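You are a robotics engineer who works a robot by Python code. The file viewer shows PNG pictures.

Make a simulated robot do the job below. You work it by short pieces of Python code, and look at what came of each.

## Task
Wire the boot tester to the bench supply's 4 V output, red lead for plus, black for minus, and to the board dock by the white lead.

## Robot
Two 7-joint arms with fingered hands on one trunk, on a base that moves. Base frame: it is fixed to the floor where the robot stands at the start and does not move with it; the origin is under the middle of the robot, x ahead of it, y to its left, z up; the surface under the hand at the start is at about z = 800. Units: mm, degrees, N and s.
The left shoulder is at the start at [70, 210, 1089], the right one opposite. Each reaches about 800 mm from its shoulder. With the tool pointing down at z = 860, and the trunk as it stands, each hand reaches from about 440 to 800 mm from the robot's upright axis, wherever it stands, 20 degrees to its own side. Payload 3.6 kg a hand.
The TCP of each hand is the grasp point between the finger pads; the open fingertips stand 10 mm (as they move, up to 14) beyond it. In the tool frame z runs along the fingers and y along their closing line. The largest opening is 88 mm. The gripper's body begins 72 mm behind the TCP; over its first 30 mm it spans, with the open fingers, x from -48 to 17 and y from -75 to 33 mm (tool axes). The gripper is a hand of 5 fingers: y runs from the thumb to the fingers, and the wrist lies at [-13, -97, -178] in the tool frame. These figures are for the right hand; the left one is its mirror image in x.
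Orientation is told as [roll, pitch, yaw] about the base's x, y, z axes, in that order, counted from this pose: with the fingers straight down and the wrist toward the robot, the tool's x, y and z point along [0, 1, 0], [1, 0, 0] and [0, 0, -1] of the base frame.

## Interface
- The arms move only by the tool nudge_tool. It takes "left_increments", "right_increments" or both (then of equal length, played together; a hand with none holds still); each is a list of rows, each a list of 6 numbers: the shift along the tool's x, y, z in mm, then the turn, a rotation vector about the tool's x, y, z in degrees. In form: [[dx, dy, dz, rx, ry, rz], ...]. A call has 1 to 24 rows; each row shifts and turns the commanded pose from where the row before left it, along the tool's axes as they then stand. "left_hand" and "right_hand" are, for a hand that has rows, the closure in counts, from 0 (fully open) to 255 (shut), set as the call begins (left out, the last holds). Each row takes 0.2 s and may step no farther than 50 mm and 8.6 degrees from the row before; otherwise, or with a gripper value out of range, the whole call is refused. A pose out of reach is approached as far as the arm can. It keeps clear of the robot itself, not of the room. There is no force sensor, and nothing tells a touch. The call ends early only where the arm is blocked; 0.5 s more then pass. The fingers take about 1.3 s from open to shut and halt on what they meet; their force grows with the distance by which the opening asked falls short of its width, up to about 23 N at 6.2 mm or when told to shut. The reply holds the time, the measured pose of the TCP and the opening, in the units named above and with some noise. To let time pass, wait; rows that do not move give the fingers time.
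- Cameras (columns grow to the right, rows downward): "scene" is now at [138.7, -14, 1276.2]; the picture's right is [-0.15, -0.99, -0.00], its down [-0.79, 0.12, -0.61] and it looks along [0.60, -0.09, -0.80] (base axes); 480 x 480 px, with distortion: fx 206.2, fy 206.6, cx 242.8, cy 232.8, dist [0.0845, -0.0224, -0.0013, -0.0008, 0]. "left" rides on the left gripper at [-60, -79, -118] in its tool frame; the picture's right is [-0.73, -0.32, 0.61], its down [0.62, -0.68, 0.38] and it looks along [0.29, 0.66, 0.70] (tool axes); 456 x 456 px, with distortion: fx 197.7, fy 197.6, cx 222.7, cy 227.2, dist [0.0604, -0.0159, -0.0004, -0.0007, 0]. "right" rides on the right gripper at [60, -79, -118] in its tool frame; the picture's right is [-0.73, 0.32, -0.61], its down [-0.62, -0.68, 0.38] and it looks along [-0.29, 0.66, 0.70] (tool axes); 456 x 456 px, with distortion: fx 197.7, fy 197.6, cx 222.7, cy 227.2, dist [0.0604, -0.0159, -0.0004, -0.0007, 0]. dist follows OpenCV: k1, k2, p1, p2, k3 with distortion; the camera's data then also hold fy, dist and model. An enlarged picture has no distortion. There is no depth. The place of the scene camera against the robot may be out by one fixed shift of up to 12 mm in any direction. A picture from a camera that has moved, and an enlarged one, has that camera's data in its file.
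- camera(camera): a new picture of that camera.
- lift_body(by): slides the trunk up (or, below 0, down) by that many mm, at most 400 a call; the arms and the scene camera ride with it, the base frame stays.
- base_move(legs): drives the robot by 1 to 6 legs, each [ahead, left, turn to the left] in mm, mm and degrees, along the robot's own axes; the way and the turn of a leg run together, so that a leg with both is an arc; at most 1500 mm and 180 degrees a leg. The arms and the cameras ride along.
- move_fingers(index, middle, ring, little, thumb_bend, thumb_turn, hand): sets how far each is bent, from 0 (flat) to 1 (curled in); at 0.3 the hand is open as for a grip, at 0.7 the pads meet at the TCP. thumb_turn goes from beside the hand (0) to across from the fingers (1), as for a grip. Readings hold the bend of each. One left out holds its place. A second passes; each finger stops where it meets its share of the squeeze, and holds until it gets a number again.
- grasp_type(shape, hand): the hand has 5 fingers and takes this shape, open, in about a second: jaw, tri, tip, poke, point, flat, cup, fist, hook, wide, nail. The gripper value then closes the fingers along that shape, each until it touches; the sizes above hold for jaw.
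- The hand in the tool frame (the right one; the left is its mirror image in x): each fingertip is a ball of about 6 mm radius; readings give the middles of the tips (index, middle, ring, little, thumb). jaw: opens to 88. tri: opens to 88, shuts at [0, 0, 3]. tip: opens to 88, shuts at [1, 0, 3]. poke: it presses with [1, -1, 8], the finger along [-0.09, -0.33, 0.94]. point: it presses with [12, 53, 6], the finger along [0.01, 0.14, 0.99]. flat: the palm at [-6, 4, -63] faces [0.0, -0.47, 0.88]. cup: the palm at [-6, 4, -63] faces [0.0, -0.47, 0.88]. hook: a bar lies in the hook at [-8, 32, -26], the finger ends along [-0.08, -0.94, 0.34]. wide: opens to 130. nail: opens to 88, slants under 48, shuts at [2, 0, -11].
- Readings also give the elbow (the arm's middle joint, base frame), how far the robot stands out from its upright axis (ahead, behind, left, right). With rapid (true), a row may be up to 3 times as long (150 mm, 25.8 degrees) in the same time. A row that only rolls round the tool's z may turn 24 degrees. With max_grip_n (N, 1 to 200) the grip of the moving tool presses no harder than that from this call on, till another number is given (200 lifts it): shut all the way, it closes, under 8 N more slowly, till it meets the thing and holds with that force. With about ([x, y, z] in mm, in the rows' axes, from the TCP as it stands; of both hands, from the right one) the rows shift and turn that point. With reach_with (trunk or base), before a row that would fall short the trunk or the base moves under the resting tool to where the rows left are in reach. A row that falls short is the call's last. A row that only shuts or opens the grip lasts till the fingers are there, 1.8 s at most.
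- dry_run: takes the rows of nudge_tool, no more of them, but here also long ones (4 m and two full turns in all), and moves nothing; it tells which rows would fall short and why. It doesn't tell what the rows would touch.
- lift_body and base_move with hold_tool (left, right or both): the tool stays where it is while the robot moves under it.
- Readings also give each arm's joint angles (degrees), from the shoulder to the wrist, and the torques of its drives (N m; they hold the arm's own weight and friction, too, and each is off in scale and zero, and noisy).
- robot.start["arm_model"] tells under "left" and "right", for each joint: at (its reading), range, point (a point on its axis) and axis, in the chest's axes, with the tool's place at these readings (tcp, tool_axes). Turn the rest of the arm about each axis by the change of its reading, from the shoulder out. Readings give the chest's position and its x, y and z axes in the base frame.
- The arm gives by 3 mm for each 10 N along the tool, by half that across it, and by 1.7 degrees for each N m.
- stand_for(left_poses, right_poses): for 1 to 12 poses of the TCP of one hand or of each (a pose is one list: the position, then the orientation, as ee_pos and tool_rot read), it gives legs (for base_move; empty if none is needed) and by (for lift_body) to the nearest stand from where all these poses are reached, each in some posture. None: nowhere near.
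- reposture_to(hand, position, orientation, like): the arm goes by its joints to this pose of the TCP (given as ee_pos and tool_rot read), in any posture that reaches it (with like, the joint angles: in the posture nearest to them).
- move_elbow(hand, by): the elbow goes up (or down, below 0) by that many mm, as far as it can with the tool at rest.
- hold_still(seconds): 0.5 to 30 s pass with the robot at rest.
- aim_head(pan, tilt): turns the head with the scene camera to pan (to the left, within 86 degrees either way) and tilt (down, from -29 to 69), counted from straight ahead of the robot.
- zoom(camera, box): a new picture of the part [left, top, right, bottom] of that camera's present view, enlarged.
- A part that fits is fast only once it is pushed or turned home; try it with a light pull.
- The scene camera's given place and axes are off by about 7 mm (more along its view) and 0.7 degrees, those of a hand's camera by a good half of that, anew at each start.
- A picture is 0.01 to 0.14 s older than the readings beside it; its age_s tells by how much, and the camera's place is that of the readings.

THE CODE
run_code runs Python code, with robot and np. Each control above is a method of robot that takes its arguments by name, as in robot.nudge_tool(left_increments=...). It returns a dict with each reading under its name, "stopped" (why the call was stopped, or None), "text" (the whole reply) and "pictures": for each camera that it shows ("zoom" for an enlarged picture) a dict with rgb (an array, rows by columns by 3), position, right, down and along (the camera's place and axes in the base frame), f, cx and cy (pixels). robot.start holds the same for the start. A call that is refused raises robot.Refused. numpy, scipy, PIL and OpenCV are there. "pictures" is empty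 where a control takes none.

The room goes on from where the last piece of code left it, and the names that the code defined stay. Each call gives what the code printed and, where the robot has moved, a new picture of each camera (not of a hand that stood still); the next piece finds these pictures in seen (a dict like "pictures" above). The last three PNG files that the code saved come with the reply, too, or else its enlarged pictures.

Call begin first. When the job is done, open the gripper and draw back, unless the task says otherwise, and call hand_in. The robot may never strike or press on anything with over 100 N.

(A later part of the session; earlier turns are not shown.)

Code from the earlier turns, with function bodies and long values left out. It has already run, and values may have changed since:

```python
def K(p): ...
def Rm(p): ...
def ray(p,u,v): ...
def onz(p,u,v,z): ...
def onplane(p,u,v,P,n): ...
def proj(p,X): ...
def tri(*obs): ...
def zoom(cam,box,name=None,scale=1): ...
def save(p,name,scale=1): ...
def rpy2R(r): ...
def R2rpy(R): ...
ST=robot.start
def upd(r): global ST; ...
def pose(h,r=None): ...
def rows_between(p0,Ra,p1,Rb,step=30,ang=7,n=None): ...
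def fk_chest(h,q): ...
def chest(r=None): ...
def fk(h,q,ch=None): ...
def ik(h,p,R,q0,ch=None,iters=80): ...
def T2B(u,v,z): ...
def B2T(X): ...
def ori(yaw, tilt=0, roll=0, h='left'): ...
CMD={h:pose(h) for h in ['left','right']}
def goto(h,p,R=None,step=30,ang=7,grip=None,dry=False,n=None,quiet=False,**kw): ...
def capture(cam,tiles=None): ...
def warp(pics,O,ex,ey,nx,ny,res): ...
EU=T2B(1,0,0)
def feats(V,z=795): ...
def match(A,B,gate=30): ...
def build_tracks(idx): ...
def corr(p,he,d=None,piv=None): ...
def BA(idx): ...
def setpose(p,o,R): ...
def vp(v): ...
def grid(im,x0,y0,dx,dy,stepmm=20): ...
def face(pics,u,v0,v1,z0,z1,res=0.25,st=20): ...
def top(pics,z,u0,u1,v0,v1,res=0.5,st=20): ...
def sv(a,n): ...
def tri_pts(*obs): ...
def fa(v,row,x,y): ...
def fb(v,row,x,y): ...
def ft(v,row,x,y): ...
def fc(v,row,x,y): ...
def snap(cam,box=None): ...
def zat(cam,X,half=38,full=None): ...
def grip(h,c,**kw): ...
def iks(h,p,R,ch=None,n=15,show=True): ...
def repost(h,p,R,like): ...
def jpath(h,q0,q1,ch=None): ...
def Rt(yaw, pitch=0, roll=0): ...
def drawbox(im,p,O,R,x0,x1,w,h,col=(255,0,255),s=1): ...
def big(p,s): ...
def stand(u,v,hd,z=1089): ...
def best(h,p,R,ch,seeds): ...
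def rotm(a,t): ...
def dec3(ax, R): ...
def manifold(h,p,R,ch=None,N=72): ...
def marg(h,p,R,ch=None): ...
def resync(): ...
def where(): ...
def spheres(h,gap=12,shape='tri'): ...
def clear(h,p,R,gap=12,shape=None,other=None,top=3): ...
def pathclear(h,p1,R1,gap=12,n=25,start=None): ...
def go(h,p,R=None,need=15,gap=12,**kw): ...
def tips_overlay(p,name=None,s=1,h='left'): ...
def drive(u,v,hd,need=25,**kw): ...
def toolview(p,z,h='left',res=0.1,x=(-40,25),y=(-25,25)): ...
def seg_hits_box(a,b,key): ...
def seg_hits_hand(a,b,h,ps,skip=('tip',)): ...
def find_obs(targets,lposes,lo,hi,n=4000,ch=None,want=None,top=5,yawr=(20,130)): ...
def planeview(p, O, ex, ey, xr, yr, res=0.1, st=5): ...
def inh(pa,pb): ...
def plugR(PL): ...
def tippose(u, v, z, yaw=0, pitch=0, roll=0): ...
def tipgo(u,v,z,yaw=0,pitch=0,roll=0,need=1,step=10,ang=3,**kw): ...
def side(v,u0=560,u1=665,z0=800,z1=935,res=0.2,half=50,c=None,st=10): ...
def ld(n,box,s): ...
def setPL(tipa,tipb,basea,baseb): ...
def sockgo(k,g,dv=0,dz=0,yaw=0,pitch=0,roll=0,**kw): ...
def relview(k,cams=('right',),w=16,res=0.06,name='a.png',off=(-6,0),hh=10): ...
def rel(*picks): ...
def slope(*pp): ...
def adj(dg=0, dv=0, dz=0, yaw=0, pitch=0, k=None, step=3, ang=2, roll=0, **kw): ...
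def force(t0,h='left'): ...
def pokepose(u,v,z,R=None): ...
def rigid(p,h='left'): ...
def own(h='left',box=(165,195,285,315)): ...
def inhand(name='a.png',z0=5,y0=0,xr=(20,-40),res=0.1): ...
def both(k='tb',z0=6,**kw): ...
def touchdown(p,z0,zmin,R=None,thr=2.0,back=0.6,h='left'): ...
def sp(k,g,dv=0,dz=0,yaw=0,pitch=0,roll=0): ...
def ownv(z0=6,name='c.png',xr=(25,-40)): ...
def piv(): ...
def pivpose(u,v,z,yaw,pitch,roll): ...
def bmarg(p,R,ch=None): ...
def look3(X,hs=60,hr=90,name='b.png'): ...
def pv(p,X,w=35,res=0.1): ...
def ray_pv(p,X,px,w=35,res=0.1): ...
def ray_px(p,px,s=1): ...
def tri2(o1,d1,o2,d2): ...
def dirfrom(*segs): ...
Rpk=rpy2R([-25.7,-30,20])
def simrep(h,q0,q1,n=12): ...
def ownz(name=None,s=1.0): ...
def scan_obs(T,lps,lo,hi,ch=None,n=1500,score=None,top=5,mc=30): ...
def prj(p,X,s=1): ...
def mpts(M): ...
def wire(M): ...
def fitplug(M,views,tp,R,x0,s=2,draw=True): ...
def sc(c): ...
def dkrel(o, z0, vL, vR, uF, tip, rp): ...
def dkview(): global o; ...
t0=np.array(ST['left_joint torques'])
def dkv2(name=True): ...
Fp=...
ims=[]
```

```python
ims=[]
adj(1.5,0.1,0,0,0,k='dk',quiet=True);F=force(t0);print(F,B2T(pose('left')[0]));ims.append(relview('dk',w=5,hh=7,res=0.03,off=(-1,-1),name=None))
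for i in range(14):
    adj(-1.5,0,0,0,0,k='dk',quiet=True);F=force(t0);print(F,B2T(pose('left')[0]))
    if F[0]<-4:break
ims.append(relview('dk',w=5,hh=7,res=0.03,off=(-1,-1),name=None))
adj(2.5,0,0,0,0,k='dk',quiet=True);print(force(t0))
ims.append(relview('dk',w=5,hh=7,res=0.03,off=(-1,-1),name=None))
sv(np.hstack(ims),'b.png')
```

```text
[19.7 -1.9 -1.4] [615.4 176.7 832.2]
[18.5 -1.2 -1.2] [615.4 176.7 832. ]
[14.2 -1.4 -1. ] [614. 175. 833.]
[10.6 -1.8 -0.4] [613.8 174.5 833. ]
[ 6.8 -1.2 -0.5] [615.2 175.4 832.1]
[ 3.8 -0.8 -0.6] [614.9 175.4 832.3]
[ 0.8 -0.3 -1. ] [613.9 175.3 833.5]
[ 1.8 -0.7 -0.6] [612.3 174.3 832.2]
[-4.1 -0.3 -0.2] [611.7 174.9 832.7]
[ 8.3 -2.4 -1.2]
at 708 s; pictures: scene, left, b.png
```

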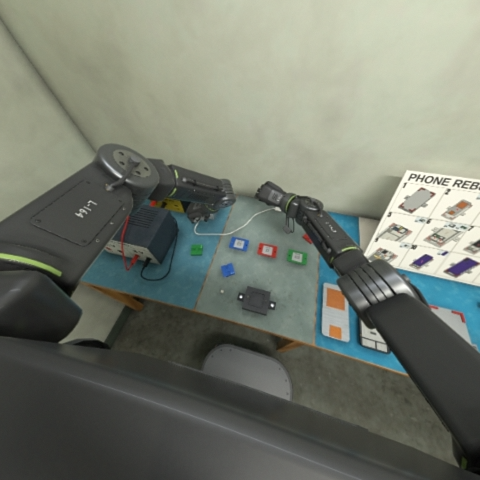

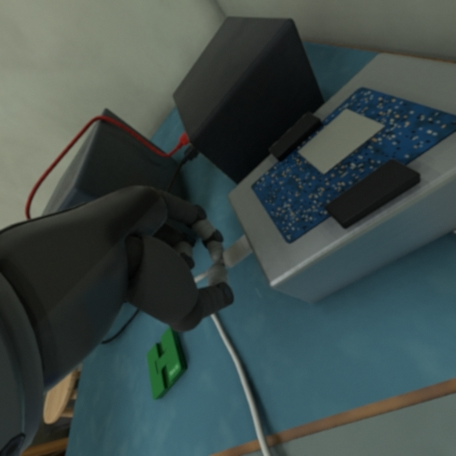

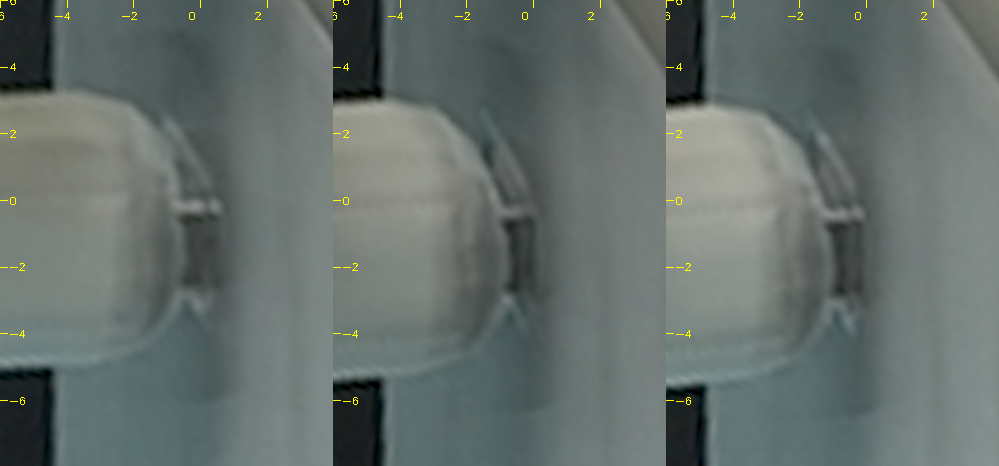

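```python
adj(-2.0,0,0,0,0,k='dk',quiet=True);print(force(t0))
grip('left',180)
p,R=CMD['left'];go('left',p+[0,0,30]-EU*3,R,need=5,gap=25,step=6,quiet=True);print(force(t0))
relview('dk',w=22,hh=10,res=0.045,off=(-17,-1))
print(goto('left',T2B(580,190,960),ori(75,0,-10),dry=True)[:100])
go('left',T2B(580,190,960),ori(75,0,-10),need=10,gap=25,step=15)
p,R=CMD['right'];go('right',T2B(660,-120,1010),R,need=20,gap=30,step=20,quiet=True)
go('right',T2B(470,-390,1060),Rpk,need=20,gap=30,step=40)
z=zat('scene',T2B(640,20,810),80);save(z,'b.png',2)
```

```text
[-2.7 -0.5 -0.5]
180 gap 26.2 [[-2.3, 18.5, -10.0], [6.8, -3.3, -39.6], [20.2, -6.2, -47.5], [30.9, -6.2, -53.1], [-2.1, -19.0, -12.7]] [0.69, 0.93, 0.96, 0.97, 0.5, 1.0]
[-0.6 -0.5  1.3]
every row is in reach
left fingertips at the last pose, as now bent (base frame): [[622.0, -51.0, 96
left at [581.1 188.5 957.4] err [ 1.1 -1.5 -2.6] ang [-0.  -0.1 -0.1] fk-cmd [-0.2 -2.2 -0. ] gap 25.8 q [100.0, 45.3, -130.2, 97.5, 70.1, -73.6, 134.0] elb [ 364.3  293.2 1311.8]
right at [ 469.5 -390.1 1061.4] err [-0.5 -0.1  1.4] ang [-0.2  0.2  0.2] fk-cmd [-2.3  1.   4.5] gap 0.1 q [61.6, 98.5, -98.3, 141.9, -36.6, -25.0, 85.1] elb [ 113.7 -637.4 1295.6]
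at 719 s; pictures: scene, right, left, a.png, b.png
```

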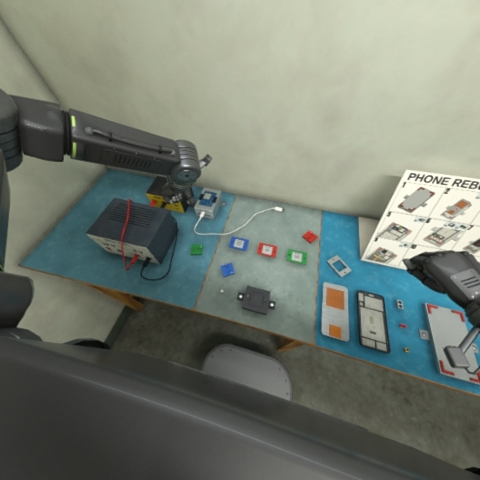

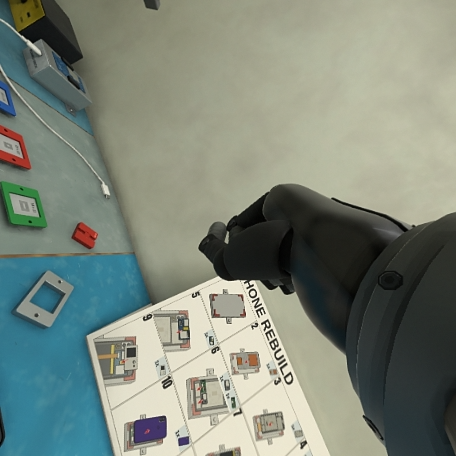

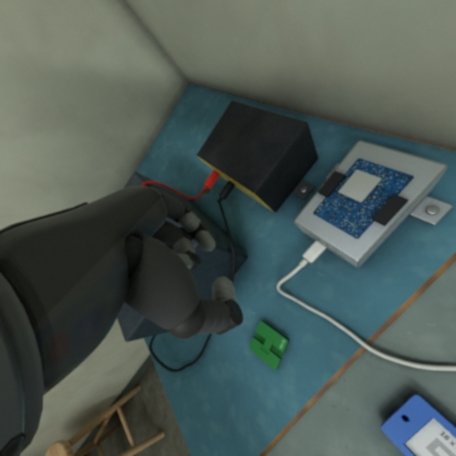

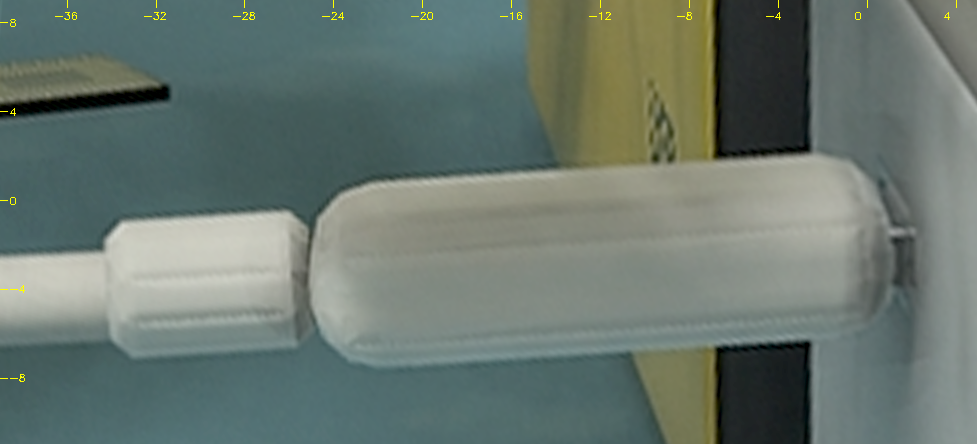

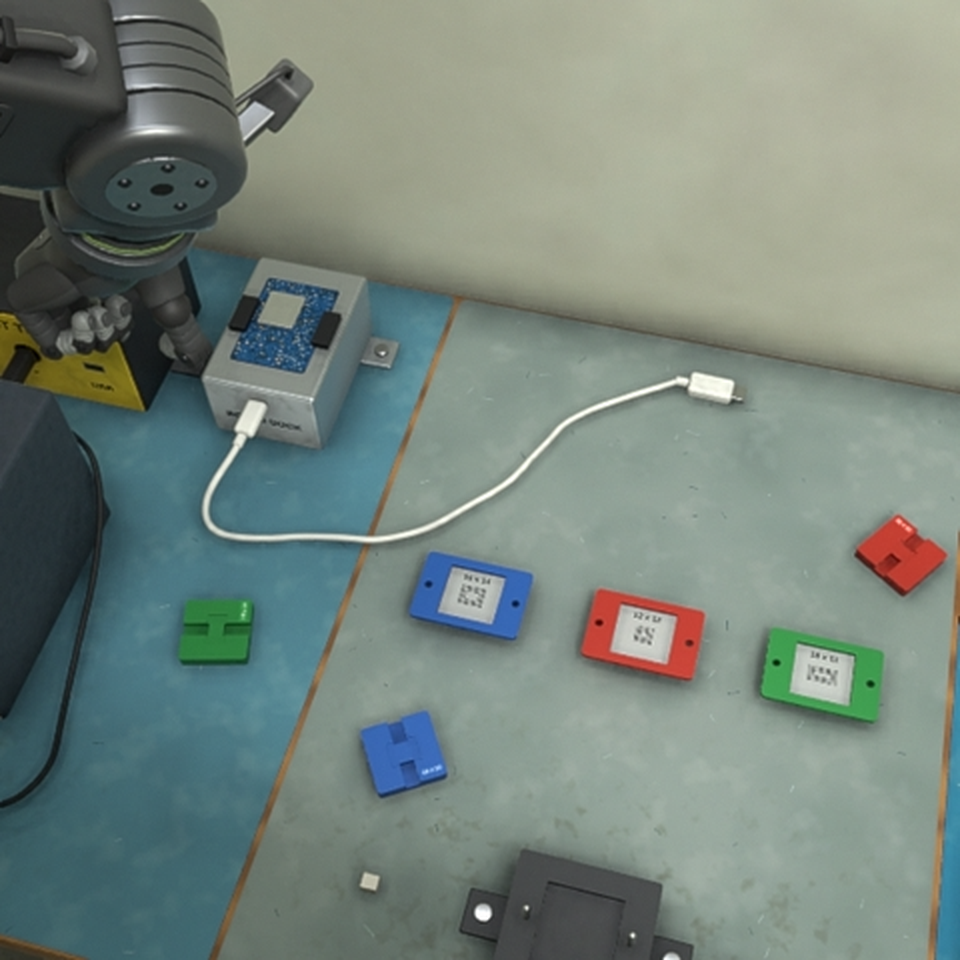

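```python
go('left',T2B(640,-40,1010),ori(10,0,10),need=30,gap=25,step=25,ang=6)
r=upd(robot.lift_body(by=float(1220-ST['chest position'][2])));resync()
r=upd(robot.grasp_type(shape='poke',hand='left'));print(ST['left_fingertips'],ST['left_bend'],ST['left_finger_gap'])
go('left',T2B(715,-105,880),ori(0,0,30),need=20,gap=25,step=20,ang=6)
z=zat('left',T2B(762,-108,803),55)
sv(top([z],803,730,800,-150,-60,0.11,5),'a.png')
z=zat('right',T2B(720,-105,890),60);save(z,'b.png',1.8)
```

```text
left at [ 641.3  -41.6 1009.8] err [ 1.3 -1.6 -0.2] ang [0.  0.3 0.1] fk-cmd [-1.3 -1.6  0.3] gap 25.8 q [101.9, 20.9, -127.3, 102.0, 42.0, -64.9, 114.2] elb [ 423.3  177.4 1329.3]
[[-1.9, 3.8, 3.8], [6.8, -1.9, -34.9], [19.9, -6.1, -43.3], [33.5, -7.1, -45.4], [-9.8, 0.8, -32.8]] [0.7, 0.9, 0.93, 0.92, 1.0, 0.94] 0.0
left at [ 714.2 -104.6  880.1] err [-0.8  0.4  0.1] ang [ 0.3 -0.3 -0.2] fk-cmd [-2.1  0.2  2.9] gap 0.0 q [79.6, 11.4, -121.0, 77.7, 5.4, -61.8, 117.8] elb [ 430.1  126.3 1152.2]
at 728 s; pictures: scene, right, left, a.png, b.png
```

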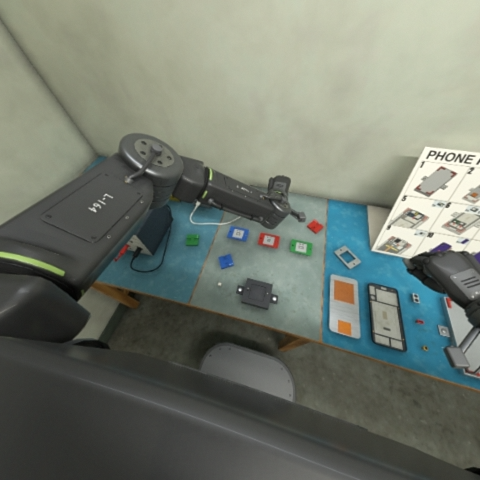

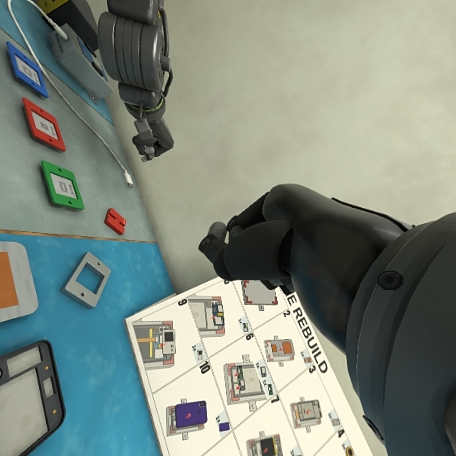

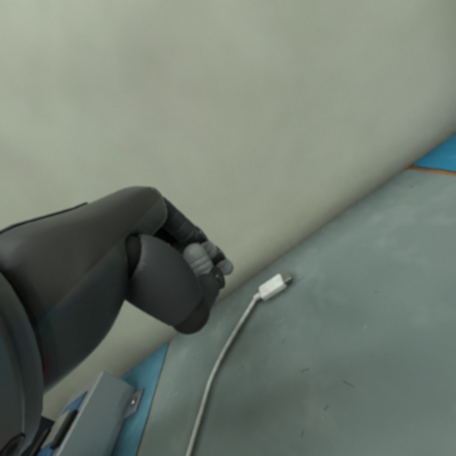

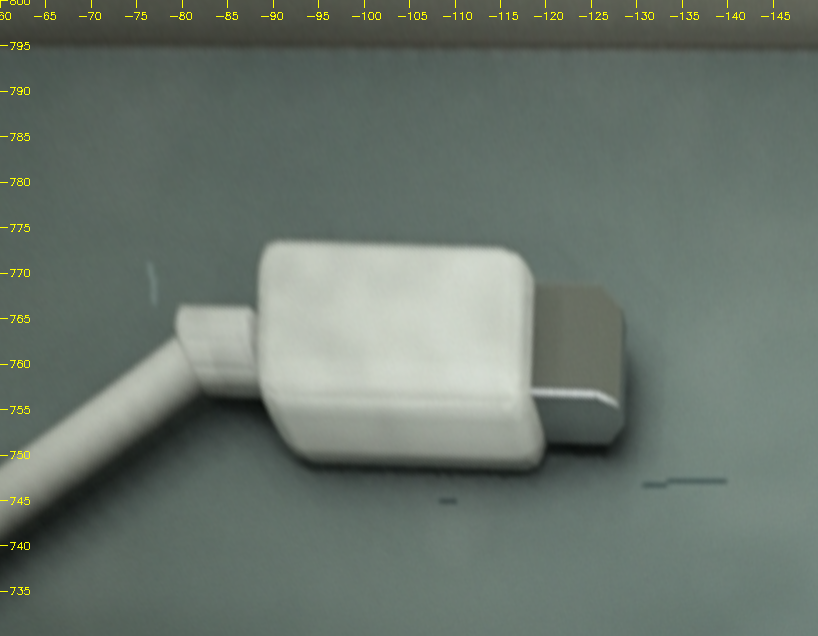

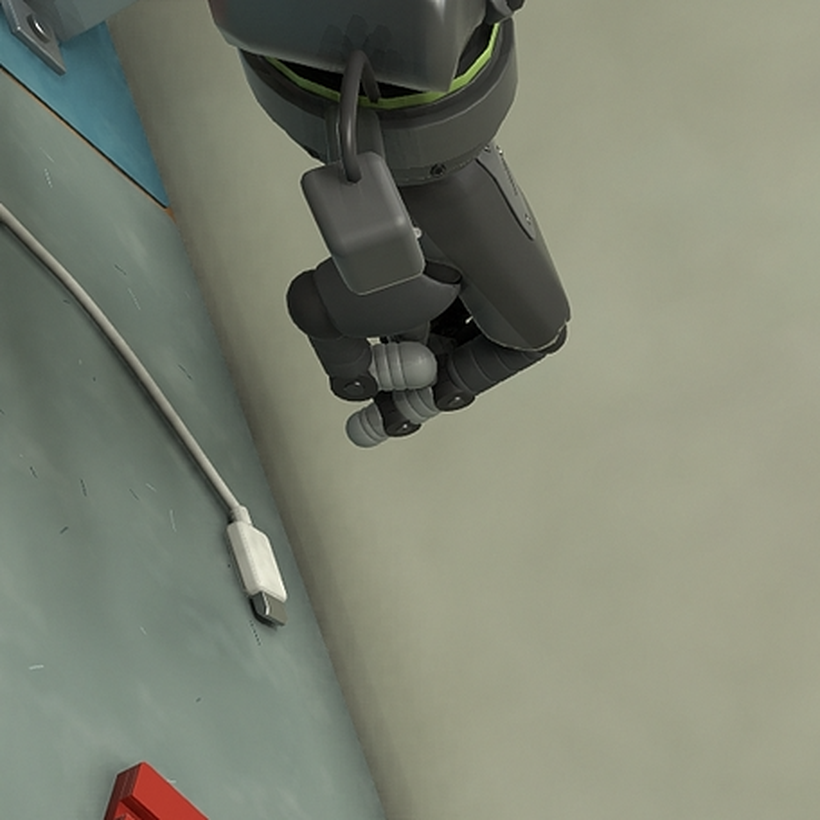

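```python
Rk=ori(0,0,30);TC=np.array([-1.9,3.8,3.8])
def pk(u,v,z):return T2B(u,v,z)-Rk@TC
print(marg('left',pk(778,-100,807),Rk),clear('left',pk(778,-100,807),Rk,0))
go('left',pk(765,-100,835),Rk,need=5,gap=0,step=12,quiet=True);t0=np.array(ST['left_joint torques'])
for u_,z_ in ((772,825),(778,822),(778,815),(778,811)):
    goto('left',pk(u_,-100,z_),step=3,quiet=True);F=force(t0);print(F,B2T(pose('left')[0]+pose('left')[1]@TC))
    if np.linalg.norm(F)>3.5:break
z=zat('left',T2B(770,-105,806),45);save(z,'a.png',1.6)
z=zat('right',T2B(765,-105,815),38);save(z,'b.png',1.6)
```

```text
23 [(-1.3, 'table', 'tip'), (1.2, 'wall', 'f'), (176.8, 'dock', 'wrist')]
[ 3.4 -0.7 -2.5] [ 771.6 -100.6  822.3]
at 731 s; pictures: scene, left, a.png, b.png
```

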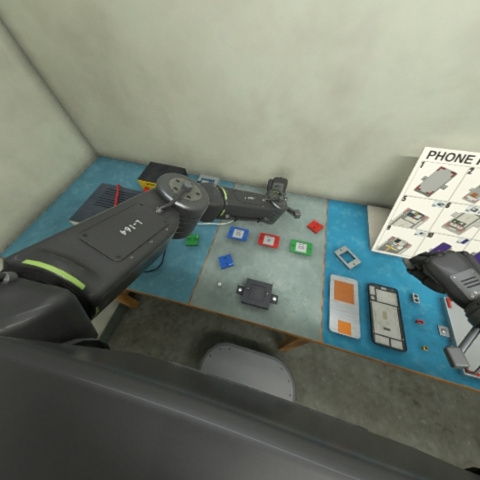

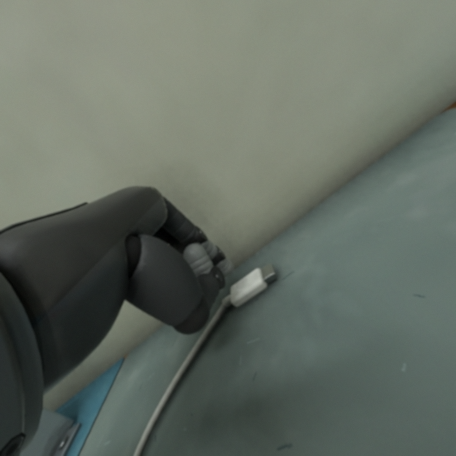

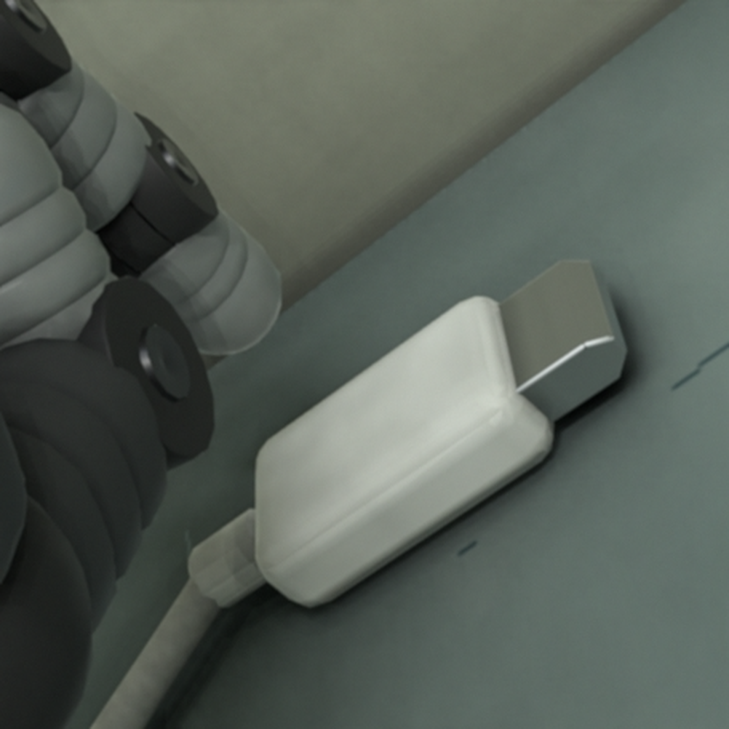

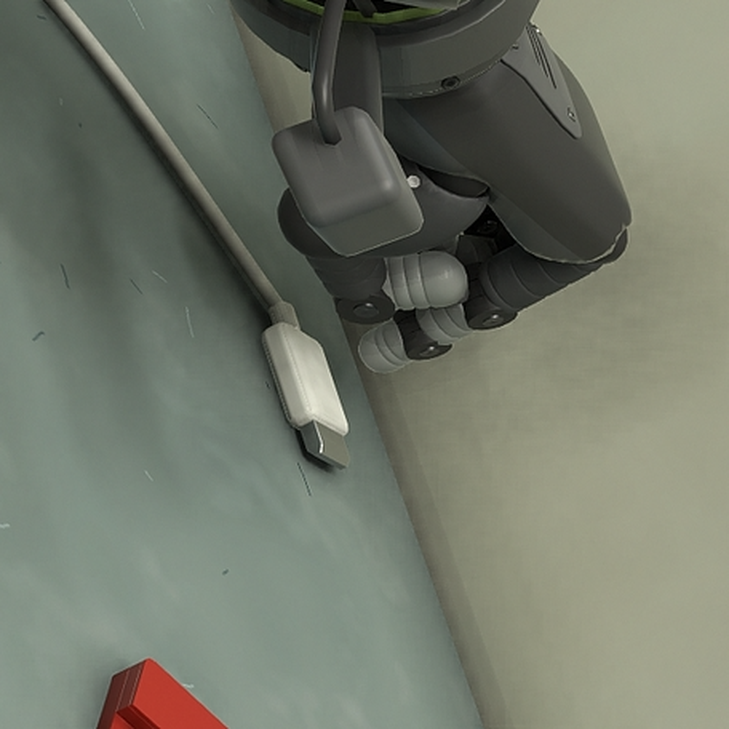

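```python
t0=np.array(ST['left_joint torques'])
for u_,z_ in ((774,824),(776,823),(778,822),(778,819),(778,816),(778,813),(778,811),(778,810),(778,809)):
    goto('left',pk(u_,-100,z_),step=3,quiet=True);F=force(t0);print(u_,z_,F,B2T(pose('left')[0]+pose('left')[1]@TC))
    if np.linalg.norm(F)>4:break
z=zat('left',T2B(770,-105,806),45);save(z,'a.png',1.6)
z=zat('right',T2B(765,-105,815),38);save(z,'b.png',1.6)
```

```text
774 824 [-0.7 -0.1  0.3] [ 774.  -100.1  823.6]
776 823 [-0.1 -0.2 -0. ] [ 775.2 -101.   820.8]
778 822 [ 0.4  0.  -0.6] [777.4 -99.  821.2]
778 819 [-0.3  0.2 -0.1] [ 778.8 -100.8  818.3]
778 816 [-1.   0.5  0.6] [ 778.7 -100.5  814.7]
778 813 [ 0.6 -0.  -0.8] [778.7 -99.  812.4]
778 811 [ 1.3 -0.3 -1.3] [ 778.6 -100.6  810.8]
778 810 [-0.8  0.2 -0.3] [ 778.3 -100.6  810. ]
778 809 [ 0.5  0.1 -1.1] [ 778.7 -101.   808.3]
at 735 s; pictures: scene, left, a.png, b.png
```

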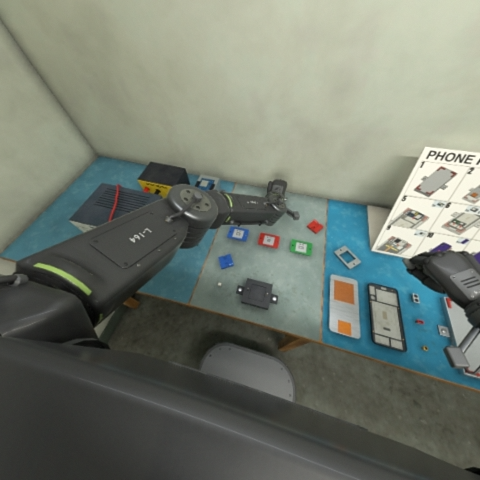

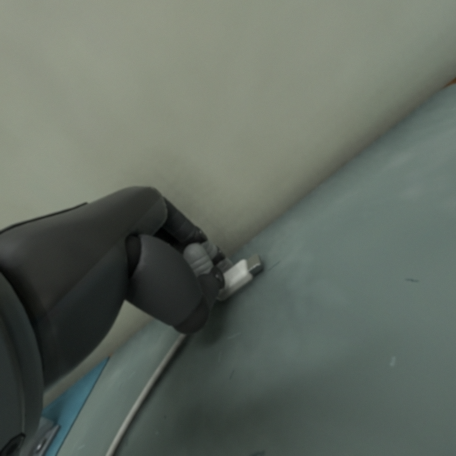

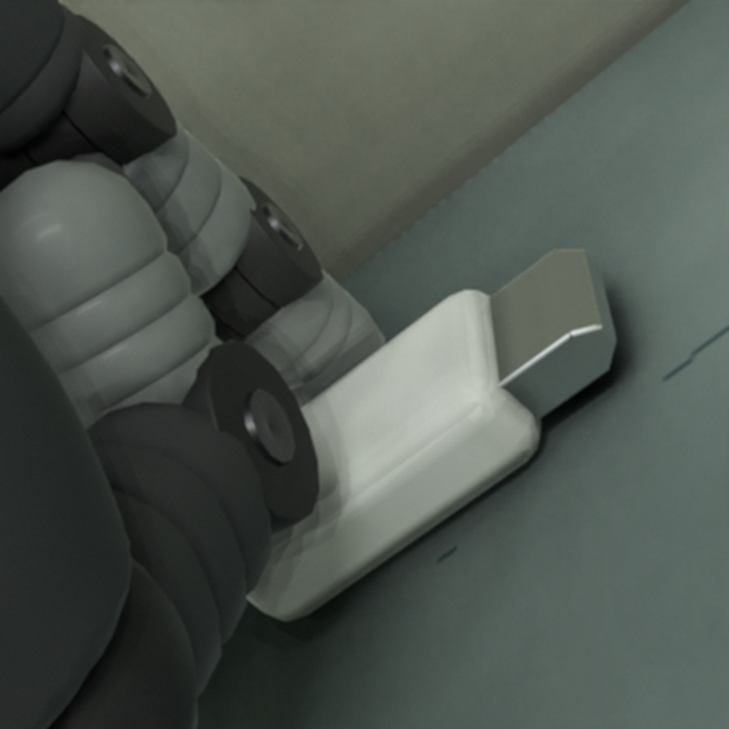

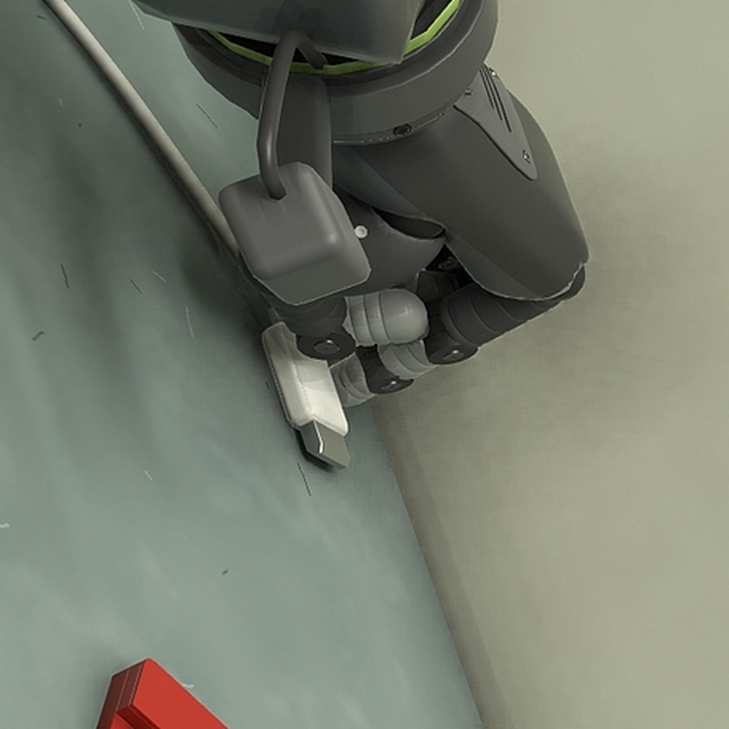

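```python
goto('left',pk(778,-100,807.7),quiet=True);print(force(t0),B2T(pose('left')[0]+pose('left')[1]@TC))
goto('left',pk(752,-100,807.7),step=3);print(force(t0))
z=zat('left',T2B(740,-105,806),55);save(z,'a.png',1.4)
z=zat('right',T2B(690,-50,810),70);save(z,'b.png',1.6)
```

```text
[ 0.6 -0.1 -1.3] [777.1 -99.1 805.9]
left at [747.7 -97.7 806.2] err [ 0.8  0.4 -2.9] ang [ 0.3 -0.3 -0.2] fk-cmd [-1.8  1.4  0.1] gap 0.0 q [67.0, 4.4, -118.0, 51.8, -3.1, -48.1, 119.9] elb [ 410.3   88.8 1088.7]
[-5.2  1.1  3.7]
at 738 s; pictures: scene, left, a.png, b.png
```

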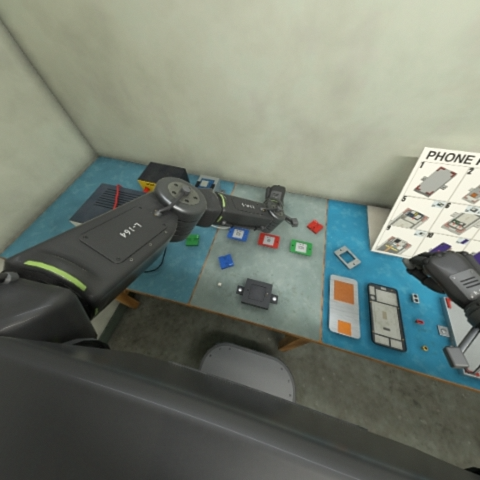

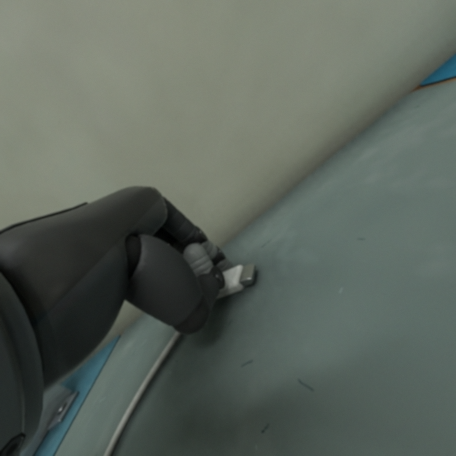

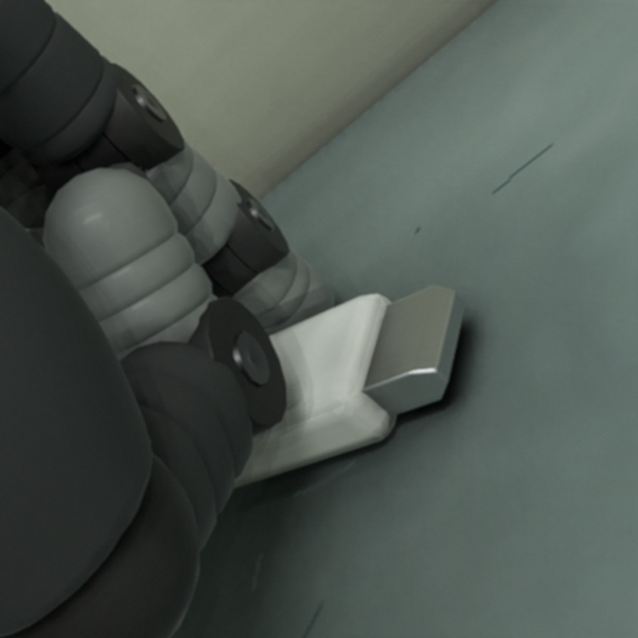

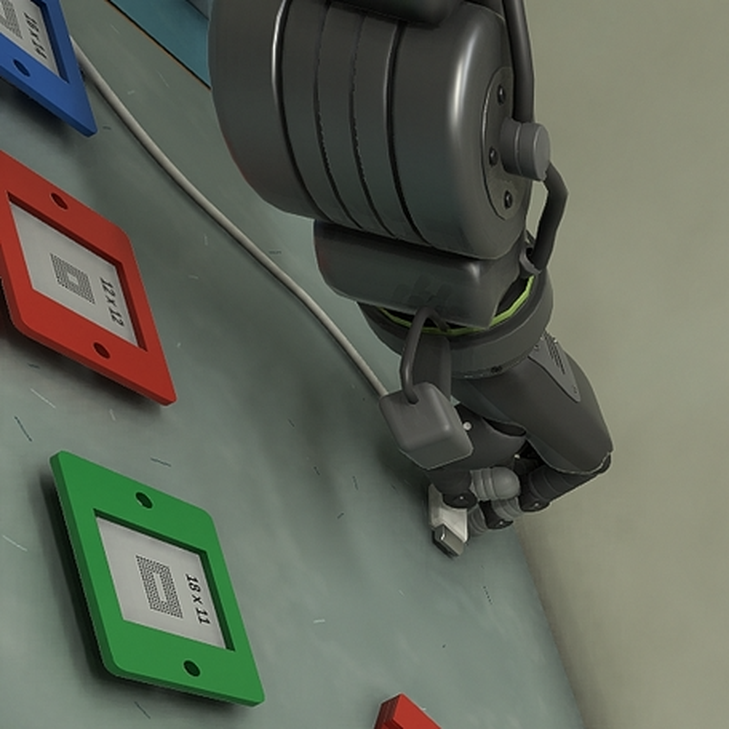

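```python
goto('left',pk(757,-100,809),quiet=True)
goto('left',pk(757,-75,850),step=10)
z=zat('left',T2B(740,-105,806),60)
sv(top([z],806,700,790,-145,-50,0.12,10),'a.png')
```

```text
left at [751.7 -73.2 849.7] err [-0.1 -0.1 -1.7] ang [ 0.3 -0.3 -0.2] fk-cmd [-2.8  1.7 -0.9] gap 0.0 q [73.5, 11.8, -117.9, 64.2, 0.1, -50.9, 117.1] elb [ 425.2  129.7 1123. ]
at 740 s; pictures: scene, left, a.png
```

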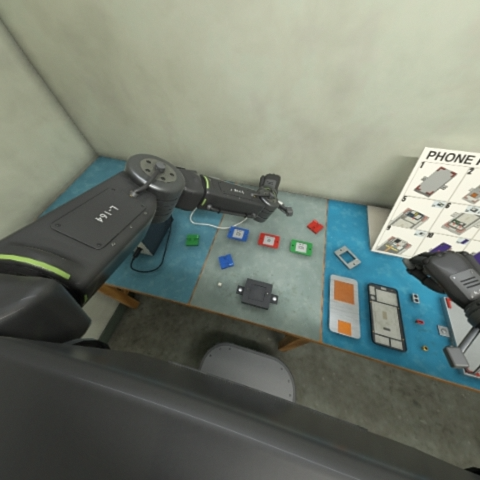

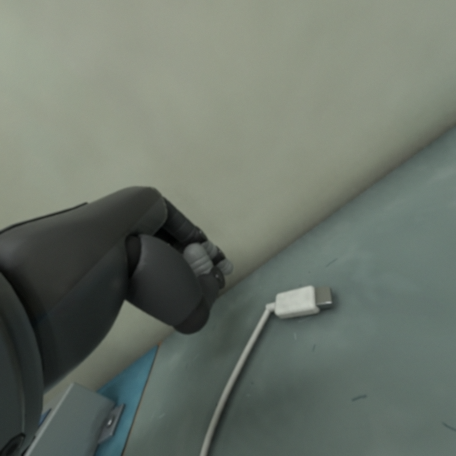

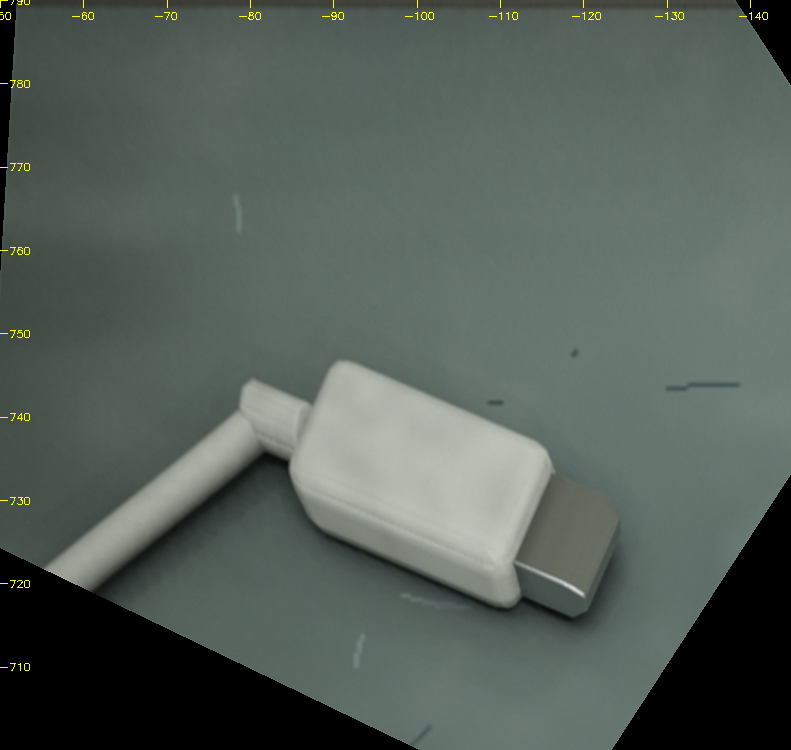

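```python
go('left',T2B(700,-100,880),ori(-15,0,5),need=5,gap=25,step=15,ang=5,quiet=True)
r=upd(robot.grasp_type(shape='nail',hand='left'));grip('left',178)
R=ori(-24);q=T2B(732.5,-101,0)-R@np.array([-1.8,-0.7,0]);q[2]=812
print(clear('left',q-[0,0,17],R,26),marg('left',q-[0,0,17],R))
go('left',q,R,need=0,gap=26,step=10,ang=4)
tp,R=pose('left');zt=tp[2]-803;o=rigid(zat('left',tp+R@np.array([-6,0,zt]),50))
sv(planeview(o,tp+R[:,2]*zt,R[:,0],R[:,1],(30,-35),(22,-22),0.08,5),'c.png');print(zt)
```

```text
178 gap 27.2 [[-1.3, 19.3, -10.7], [7.2, -4.2, -39.8], [20.8, -6.0, -46.8], [30.3, -7.0, -52.2], [-0.1, -20.0, -11.0]] [0.7, 0.93, 0.95, 0.96, 0.5, 1.0]
[(-13.0, 'table', 'tip'), (13.5, 'wall', 'f'), (161.6, 'dock', 'wrist')] 26
left at [ 733.9 -100.1  810.2] err [ 0.1 -0.5 -1.8] ang [ 0.1 -0.1 -0.4] fk-cmd [-1.8  0.6  0.5] gap 26.2 q [74.2, 4.4, -114.8, 40.8, 80.5, -26.0, 27.8] elb [ 427.    85.5 1126.1]
7.2000000000000455
at 747 s; pictures: scene, left, c.png
```

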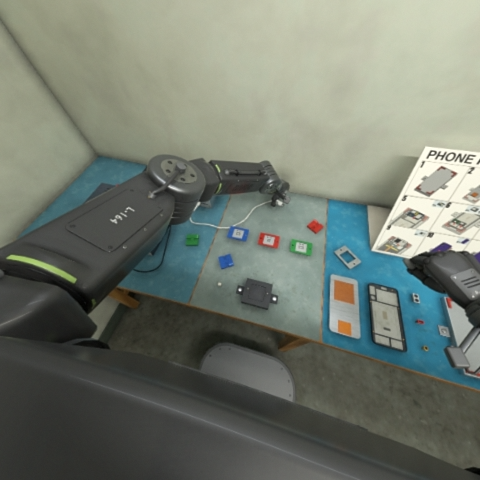

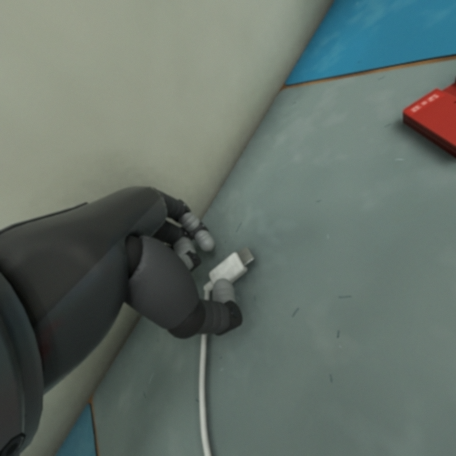

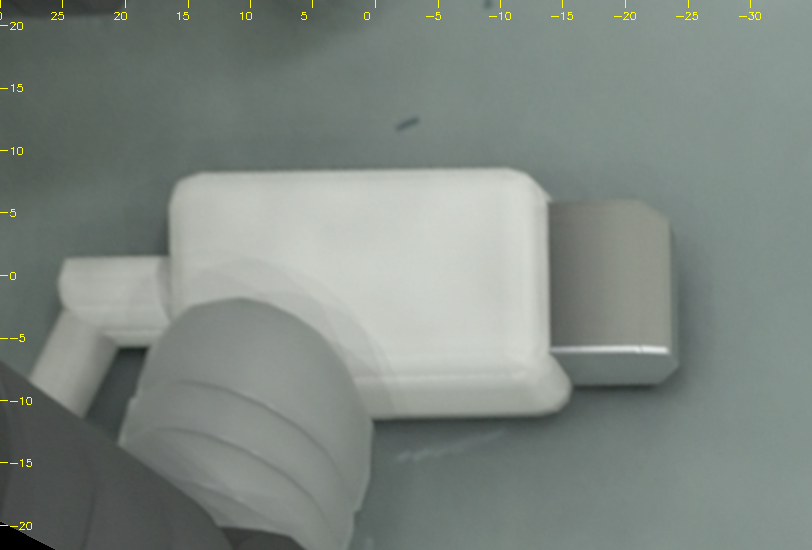

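```python
p,R=CMD['left'];q=p+R@np.array([2.0,-0.7,0])
p=touchdown(q,801,791,R,thr=3.0,back=-0.2);print(ST['left_fingertips'])
r=upd(robot.nudge_tool(left_increments=[[0]*6],left_hand=255,max_grip_n=5));print(ST['left_finger_gap'],ST['left_fingertips'],ST['left_bend'])
ims=[ownz()]
p,R=CMD['left'];goto('left',p+[0,0,16],step=8);ims.append(ownz())
r=upd(robot.nudge_tool(left_increments=[[0]*6]*3,left_hand=255,max_grip_n=11));print(ST['left_finger_gap'],ST['left_fingertips']);ims.append(ownz())
sv(np.hstack(ims),'c.png')
z=zat('right',pose('left')[0],38);save(z,'b.png',1.6)
```

```text
800 [ 2.2 -1.2 -2.7] 798.4
799 [ 1.2 -1.1 -1.5] 797.0
798 [ 1.1 -0.6 -1.1] 796.8
797 [ 1.2 -0.4 -1.7] 795.5
796 [ 1.3 -1.9 -4.2] 795.2
left at [734.5 -96.9 795.1] err [ 0.4  0.6 -2. ] ang [ 0.2 -0.1 -0.2] fk-cmd [-1.4  2.   0.1] gap 26.2 q [71.3, 2.9, -113.0, 35.9, 82.4, -25.1, 22.9] elb [ 419.7   81.3 1112. ]
[[-2.1, 19.2, -11.3], [6.7, -2.2, -39.2], [20.1, -5.9, -45.7], [30.3, -7.0, -52.2], [-0.1, -20.0, -11.0]]
13.3 [[-2.9, 10.9, -10.7], [7.2, -3.2, -44.6], [21.3, -6.3, -48.9], [29.5, -6.6, -54.9], [-1.9, -15.2, -11.9]] [0.73, 0.96, 0.97, 0.98, 0.5, 1.0]
left at [733.8 -96.9 810.9] err [-0.2  0.6 -2.2] ang [ 0.1 -0.2 -0.2] fk-cmd [-1.4  1.9  1. ] gap 12.4 q [74.3, 5.2, -114.2, 41.8, 78.9, -26.2, 28.8] elb [ 426.6   90.9 1129.4]
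11.5 [[-1.7, 10.8, -9.8], [7.3, -1.5, -48.9], [21.0, -3.9, -55.2], [31.0, -5.5, -58.9], [-1.8, -14.1, -10.5]]
at 754 s; pictures: scene, left, c.png, b.png
```

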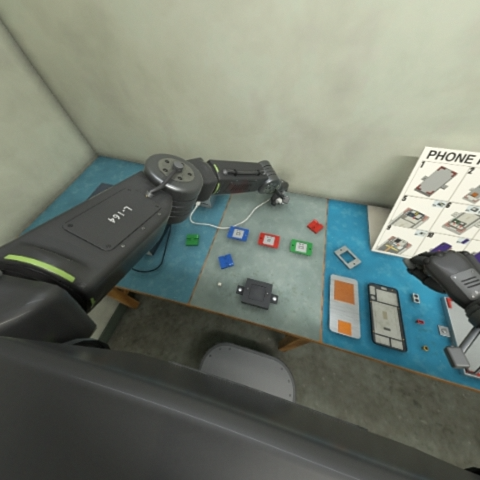

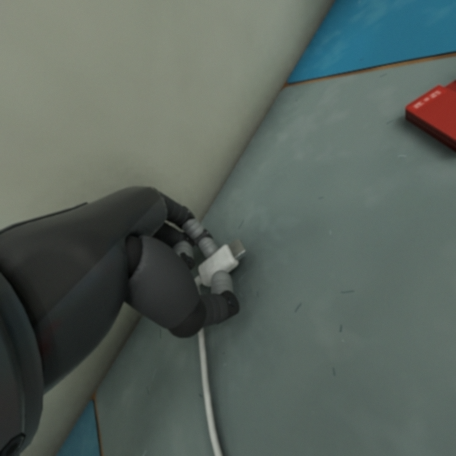

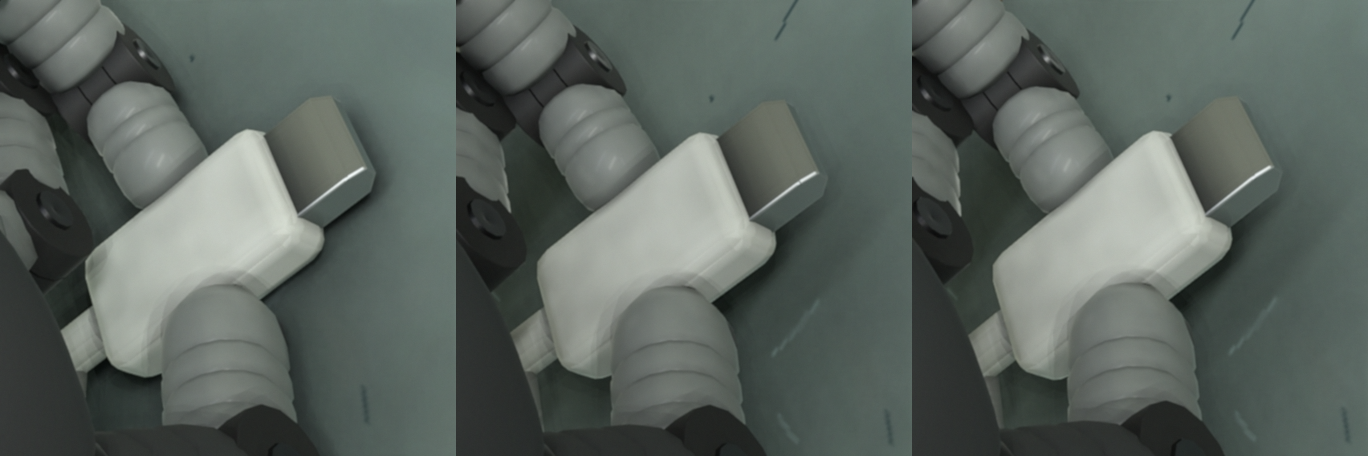

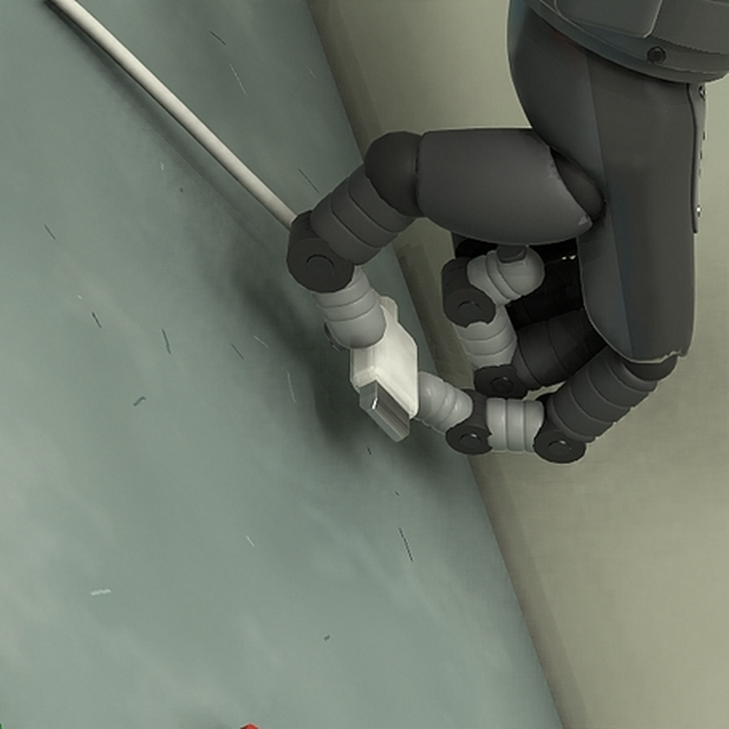

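```python
p,R=CMD['left'];go('left',T2B(725,-92,850),R,need=0,gap=12,step=8,quiet=True)
r=upd(robot.lift_body(by=float(1330-ST['chest position'][2])));resync();ims=[ownz()]
z1=zat('right',T2B(640,30,880),80)
go('left',T2B(680,0,1060),ori(10,0,-10),need=20,gap=12,step=12,ang=4);ims.append(ownz())
z2=zat('right',T2B(640,60,920),80)
sv(np.hstack(ims),'c.png');sv(np.hstack([z1['rgb'],z2['rgb']]),'a.png')
z=zat('scene',T2B(620,80,880),80);save(z,'b.png',1.8)
```

```text
left at [ 678.8    0.8 1059.8] err [-1.2  0.8 -0.2] ang [-0.3 -0.2 -0.2] fk-cmd [-2.6  0.7 -0.1] gap 11.4 q [97.9, 25.9, -117.8, 81.9, 72.5, -57.0, 76.0] elb [ 424.5  200.2 1357.8]
at 761 s; pictures: scene, right, left, c.png, a.png, b.png
```

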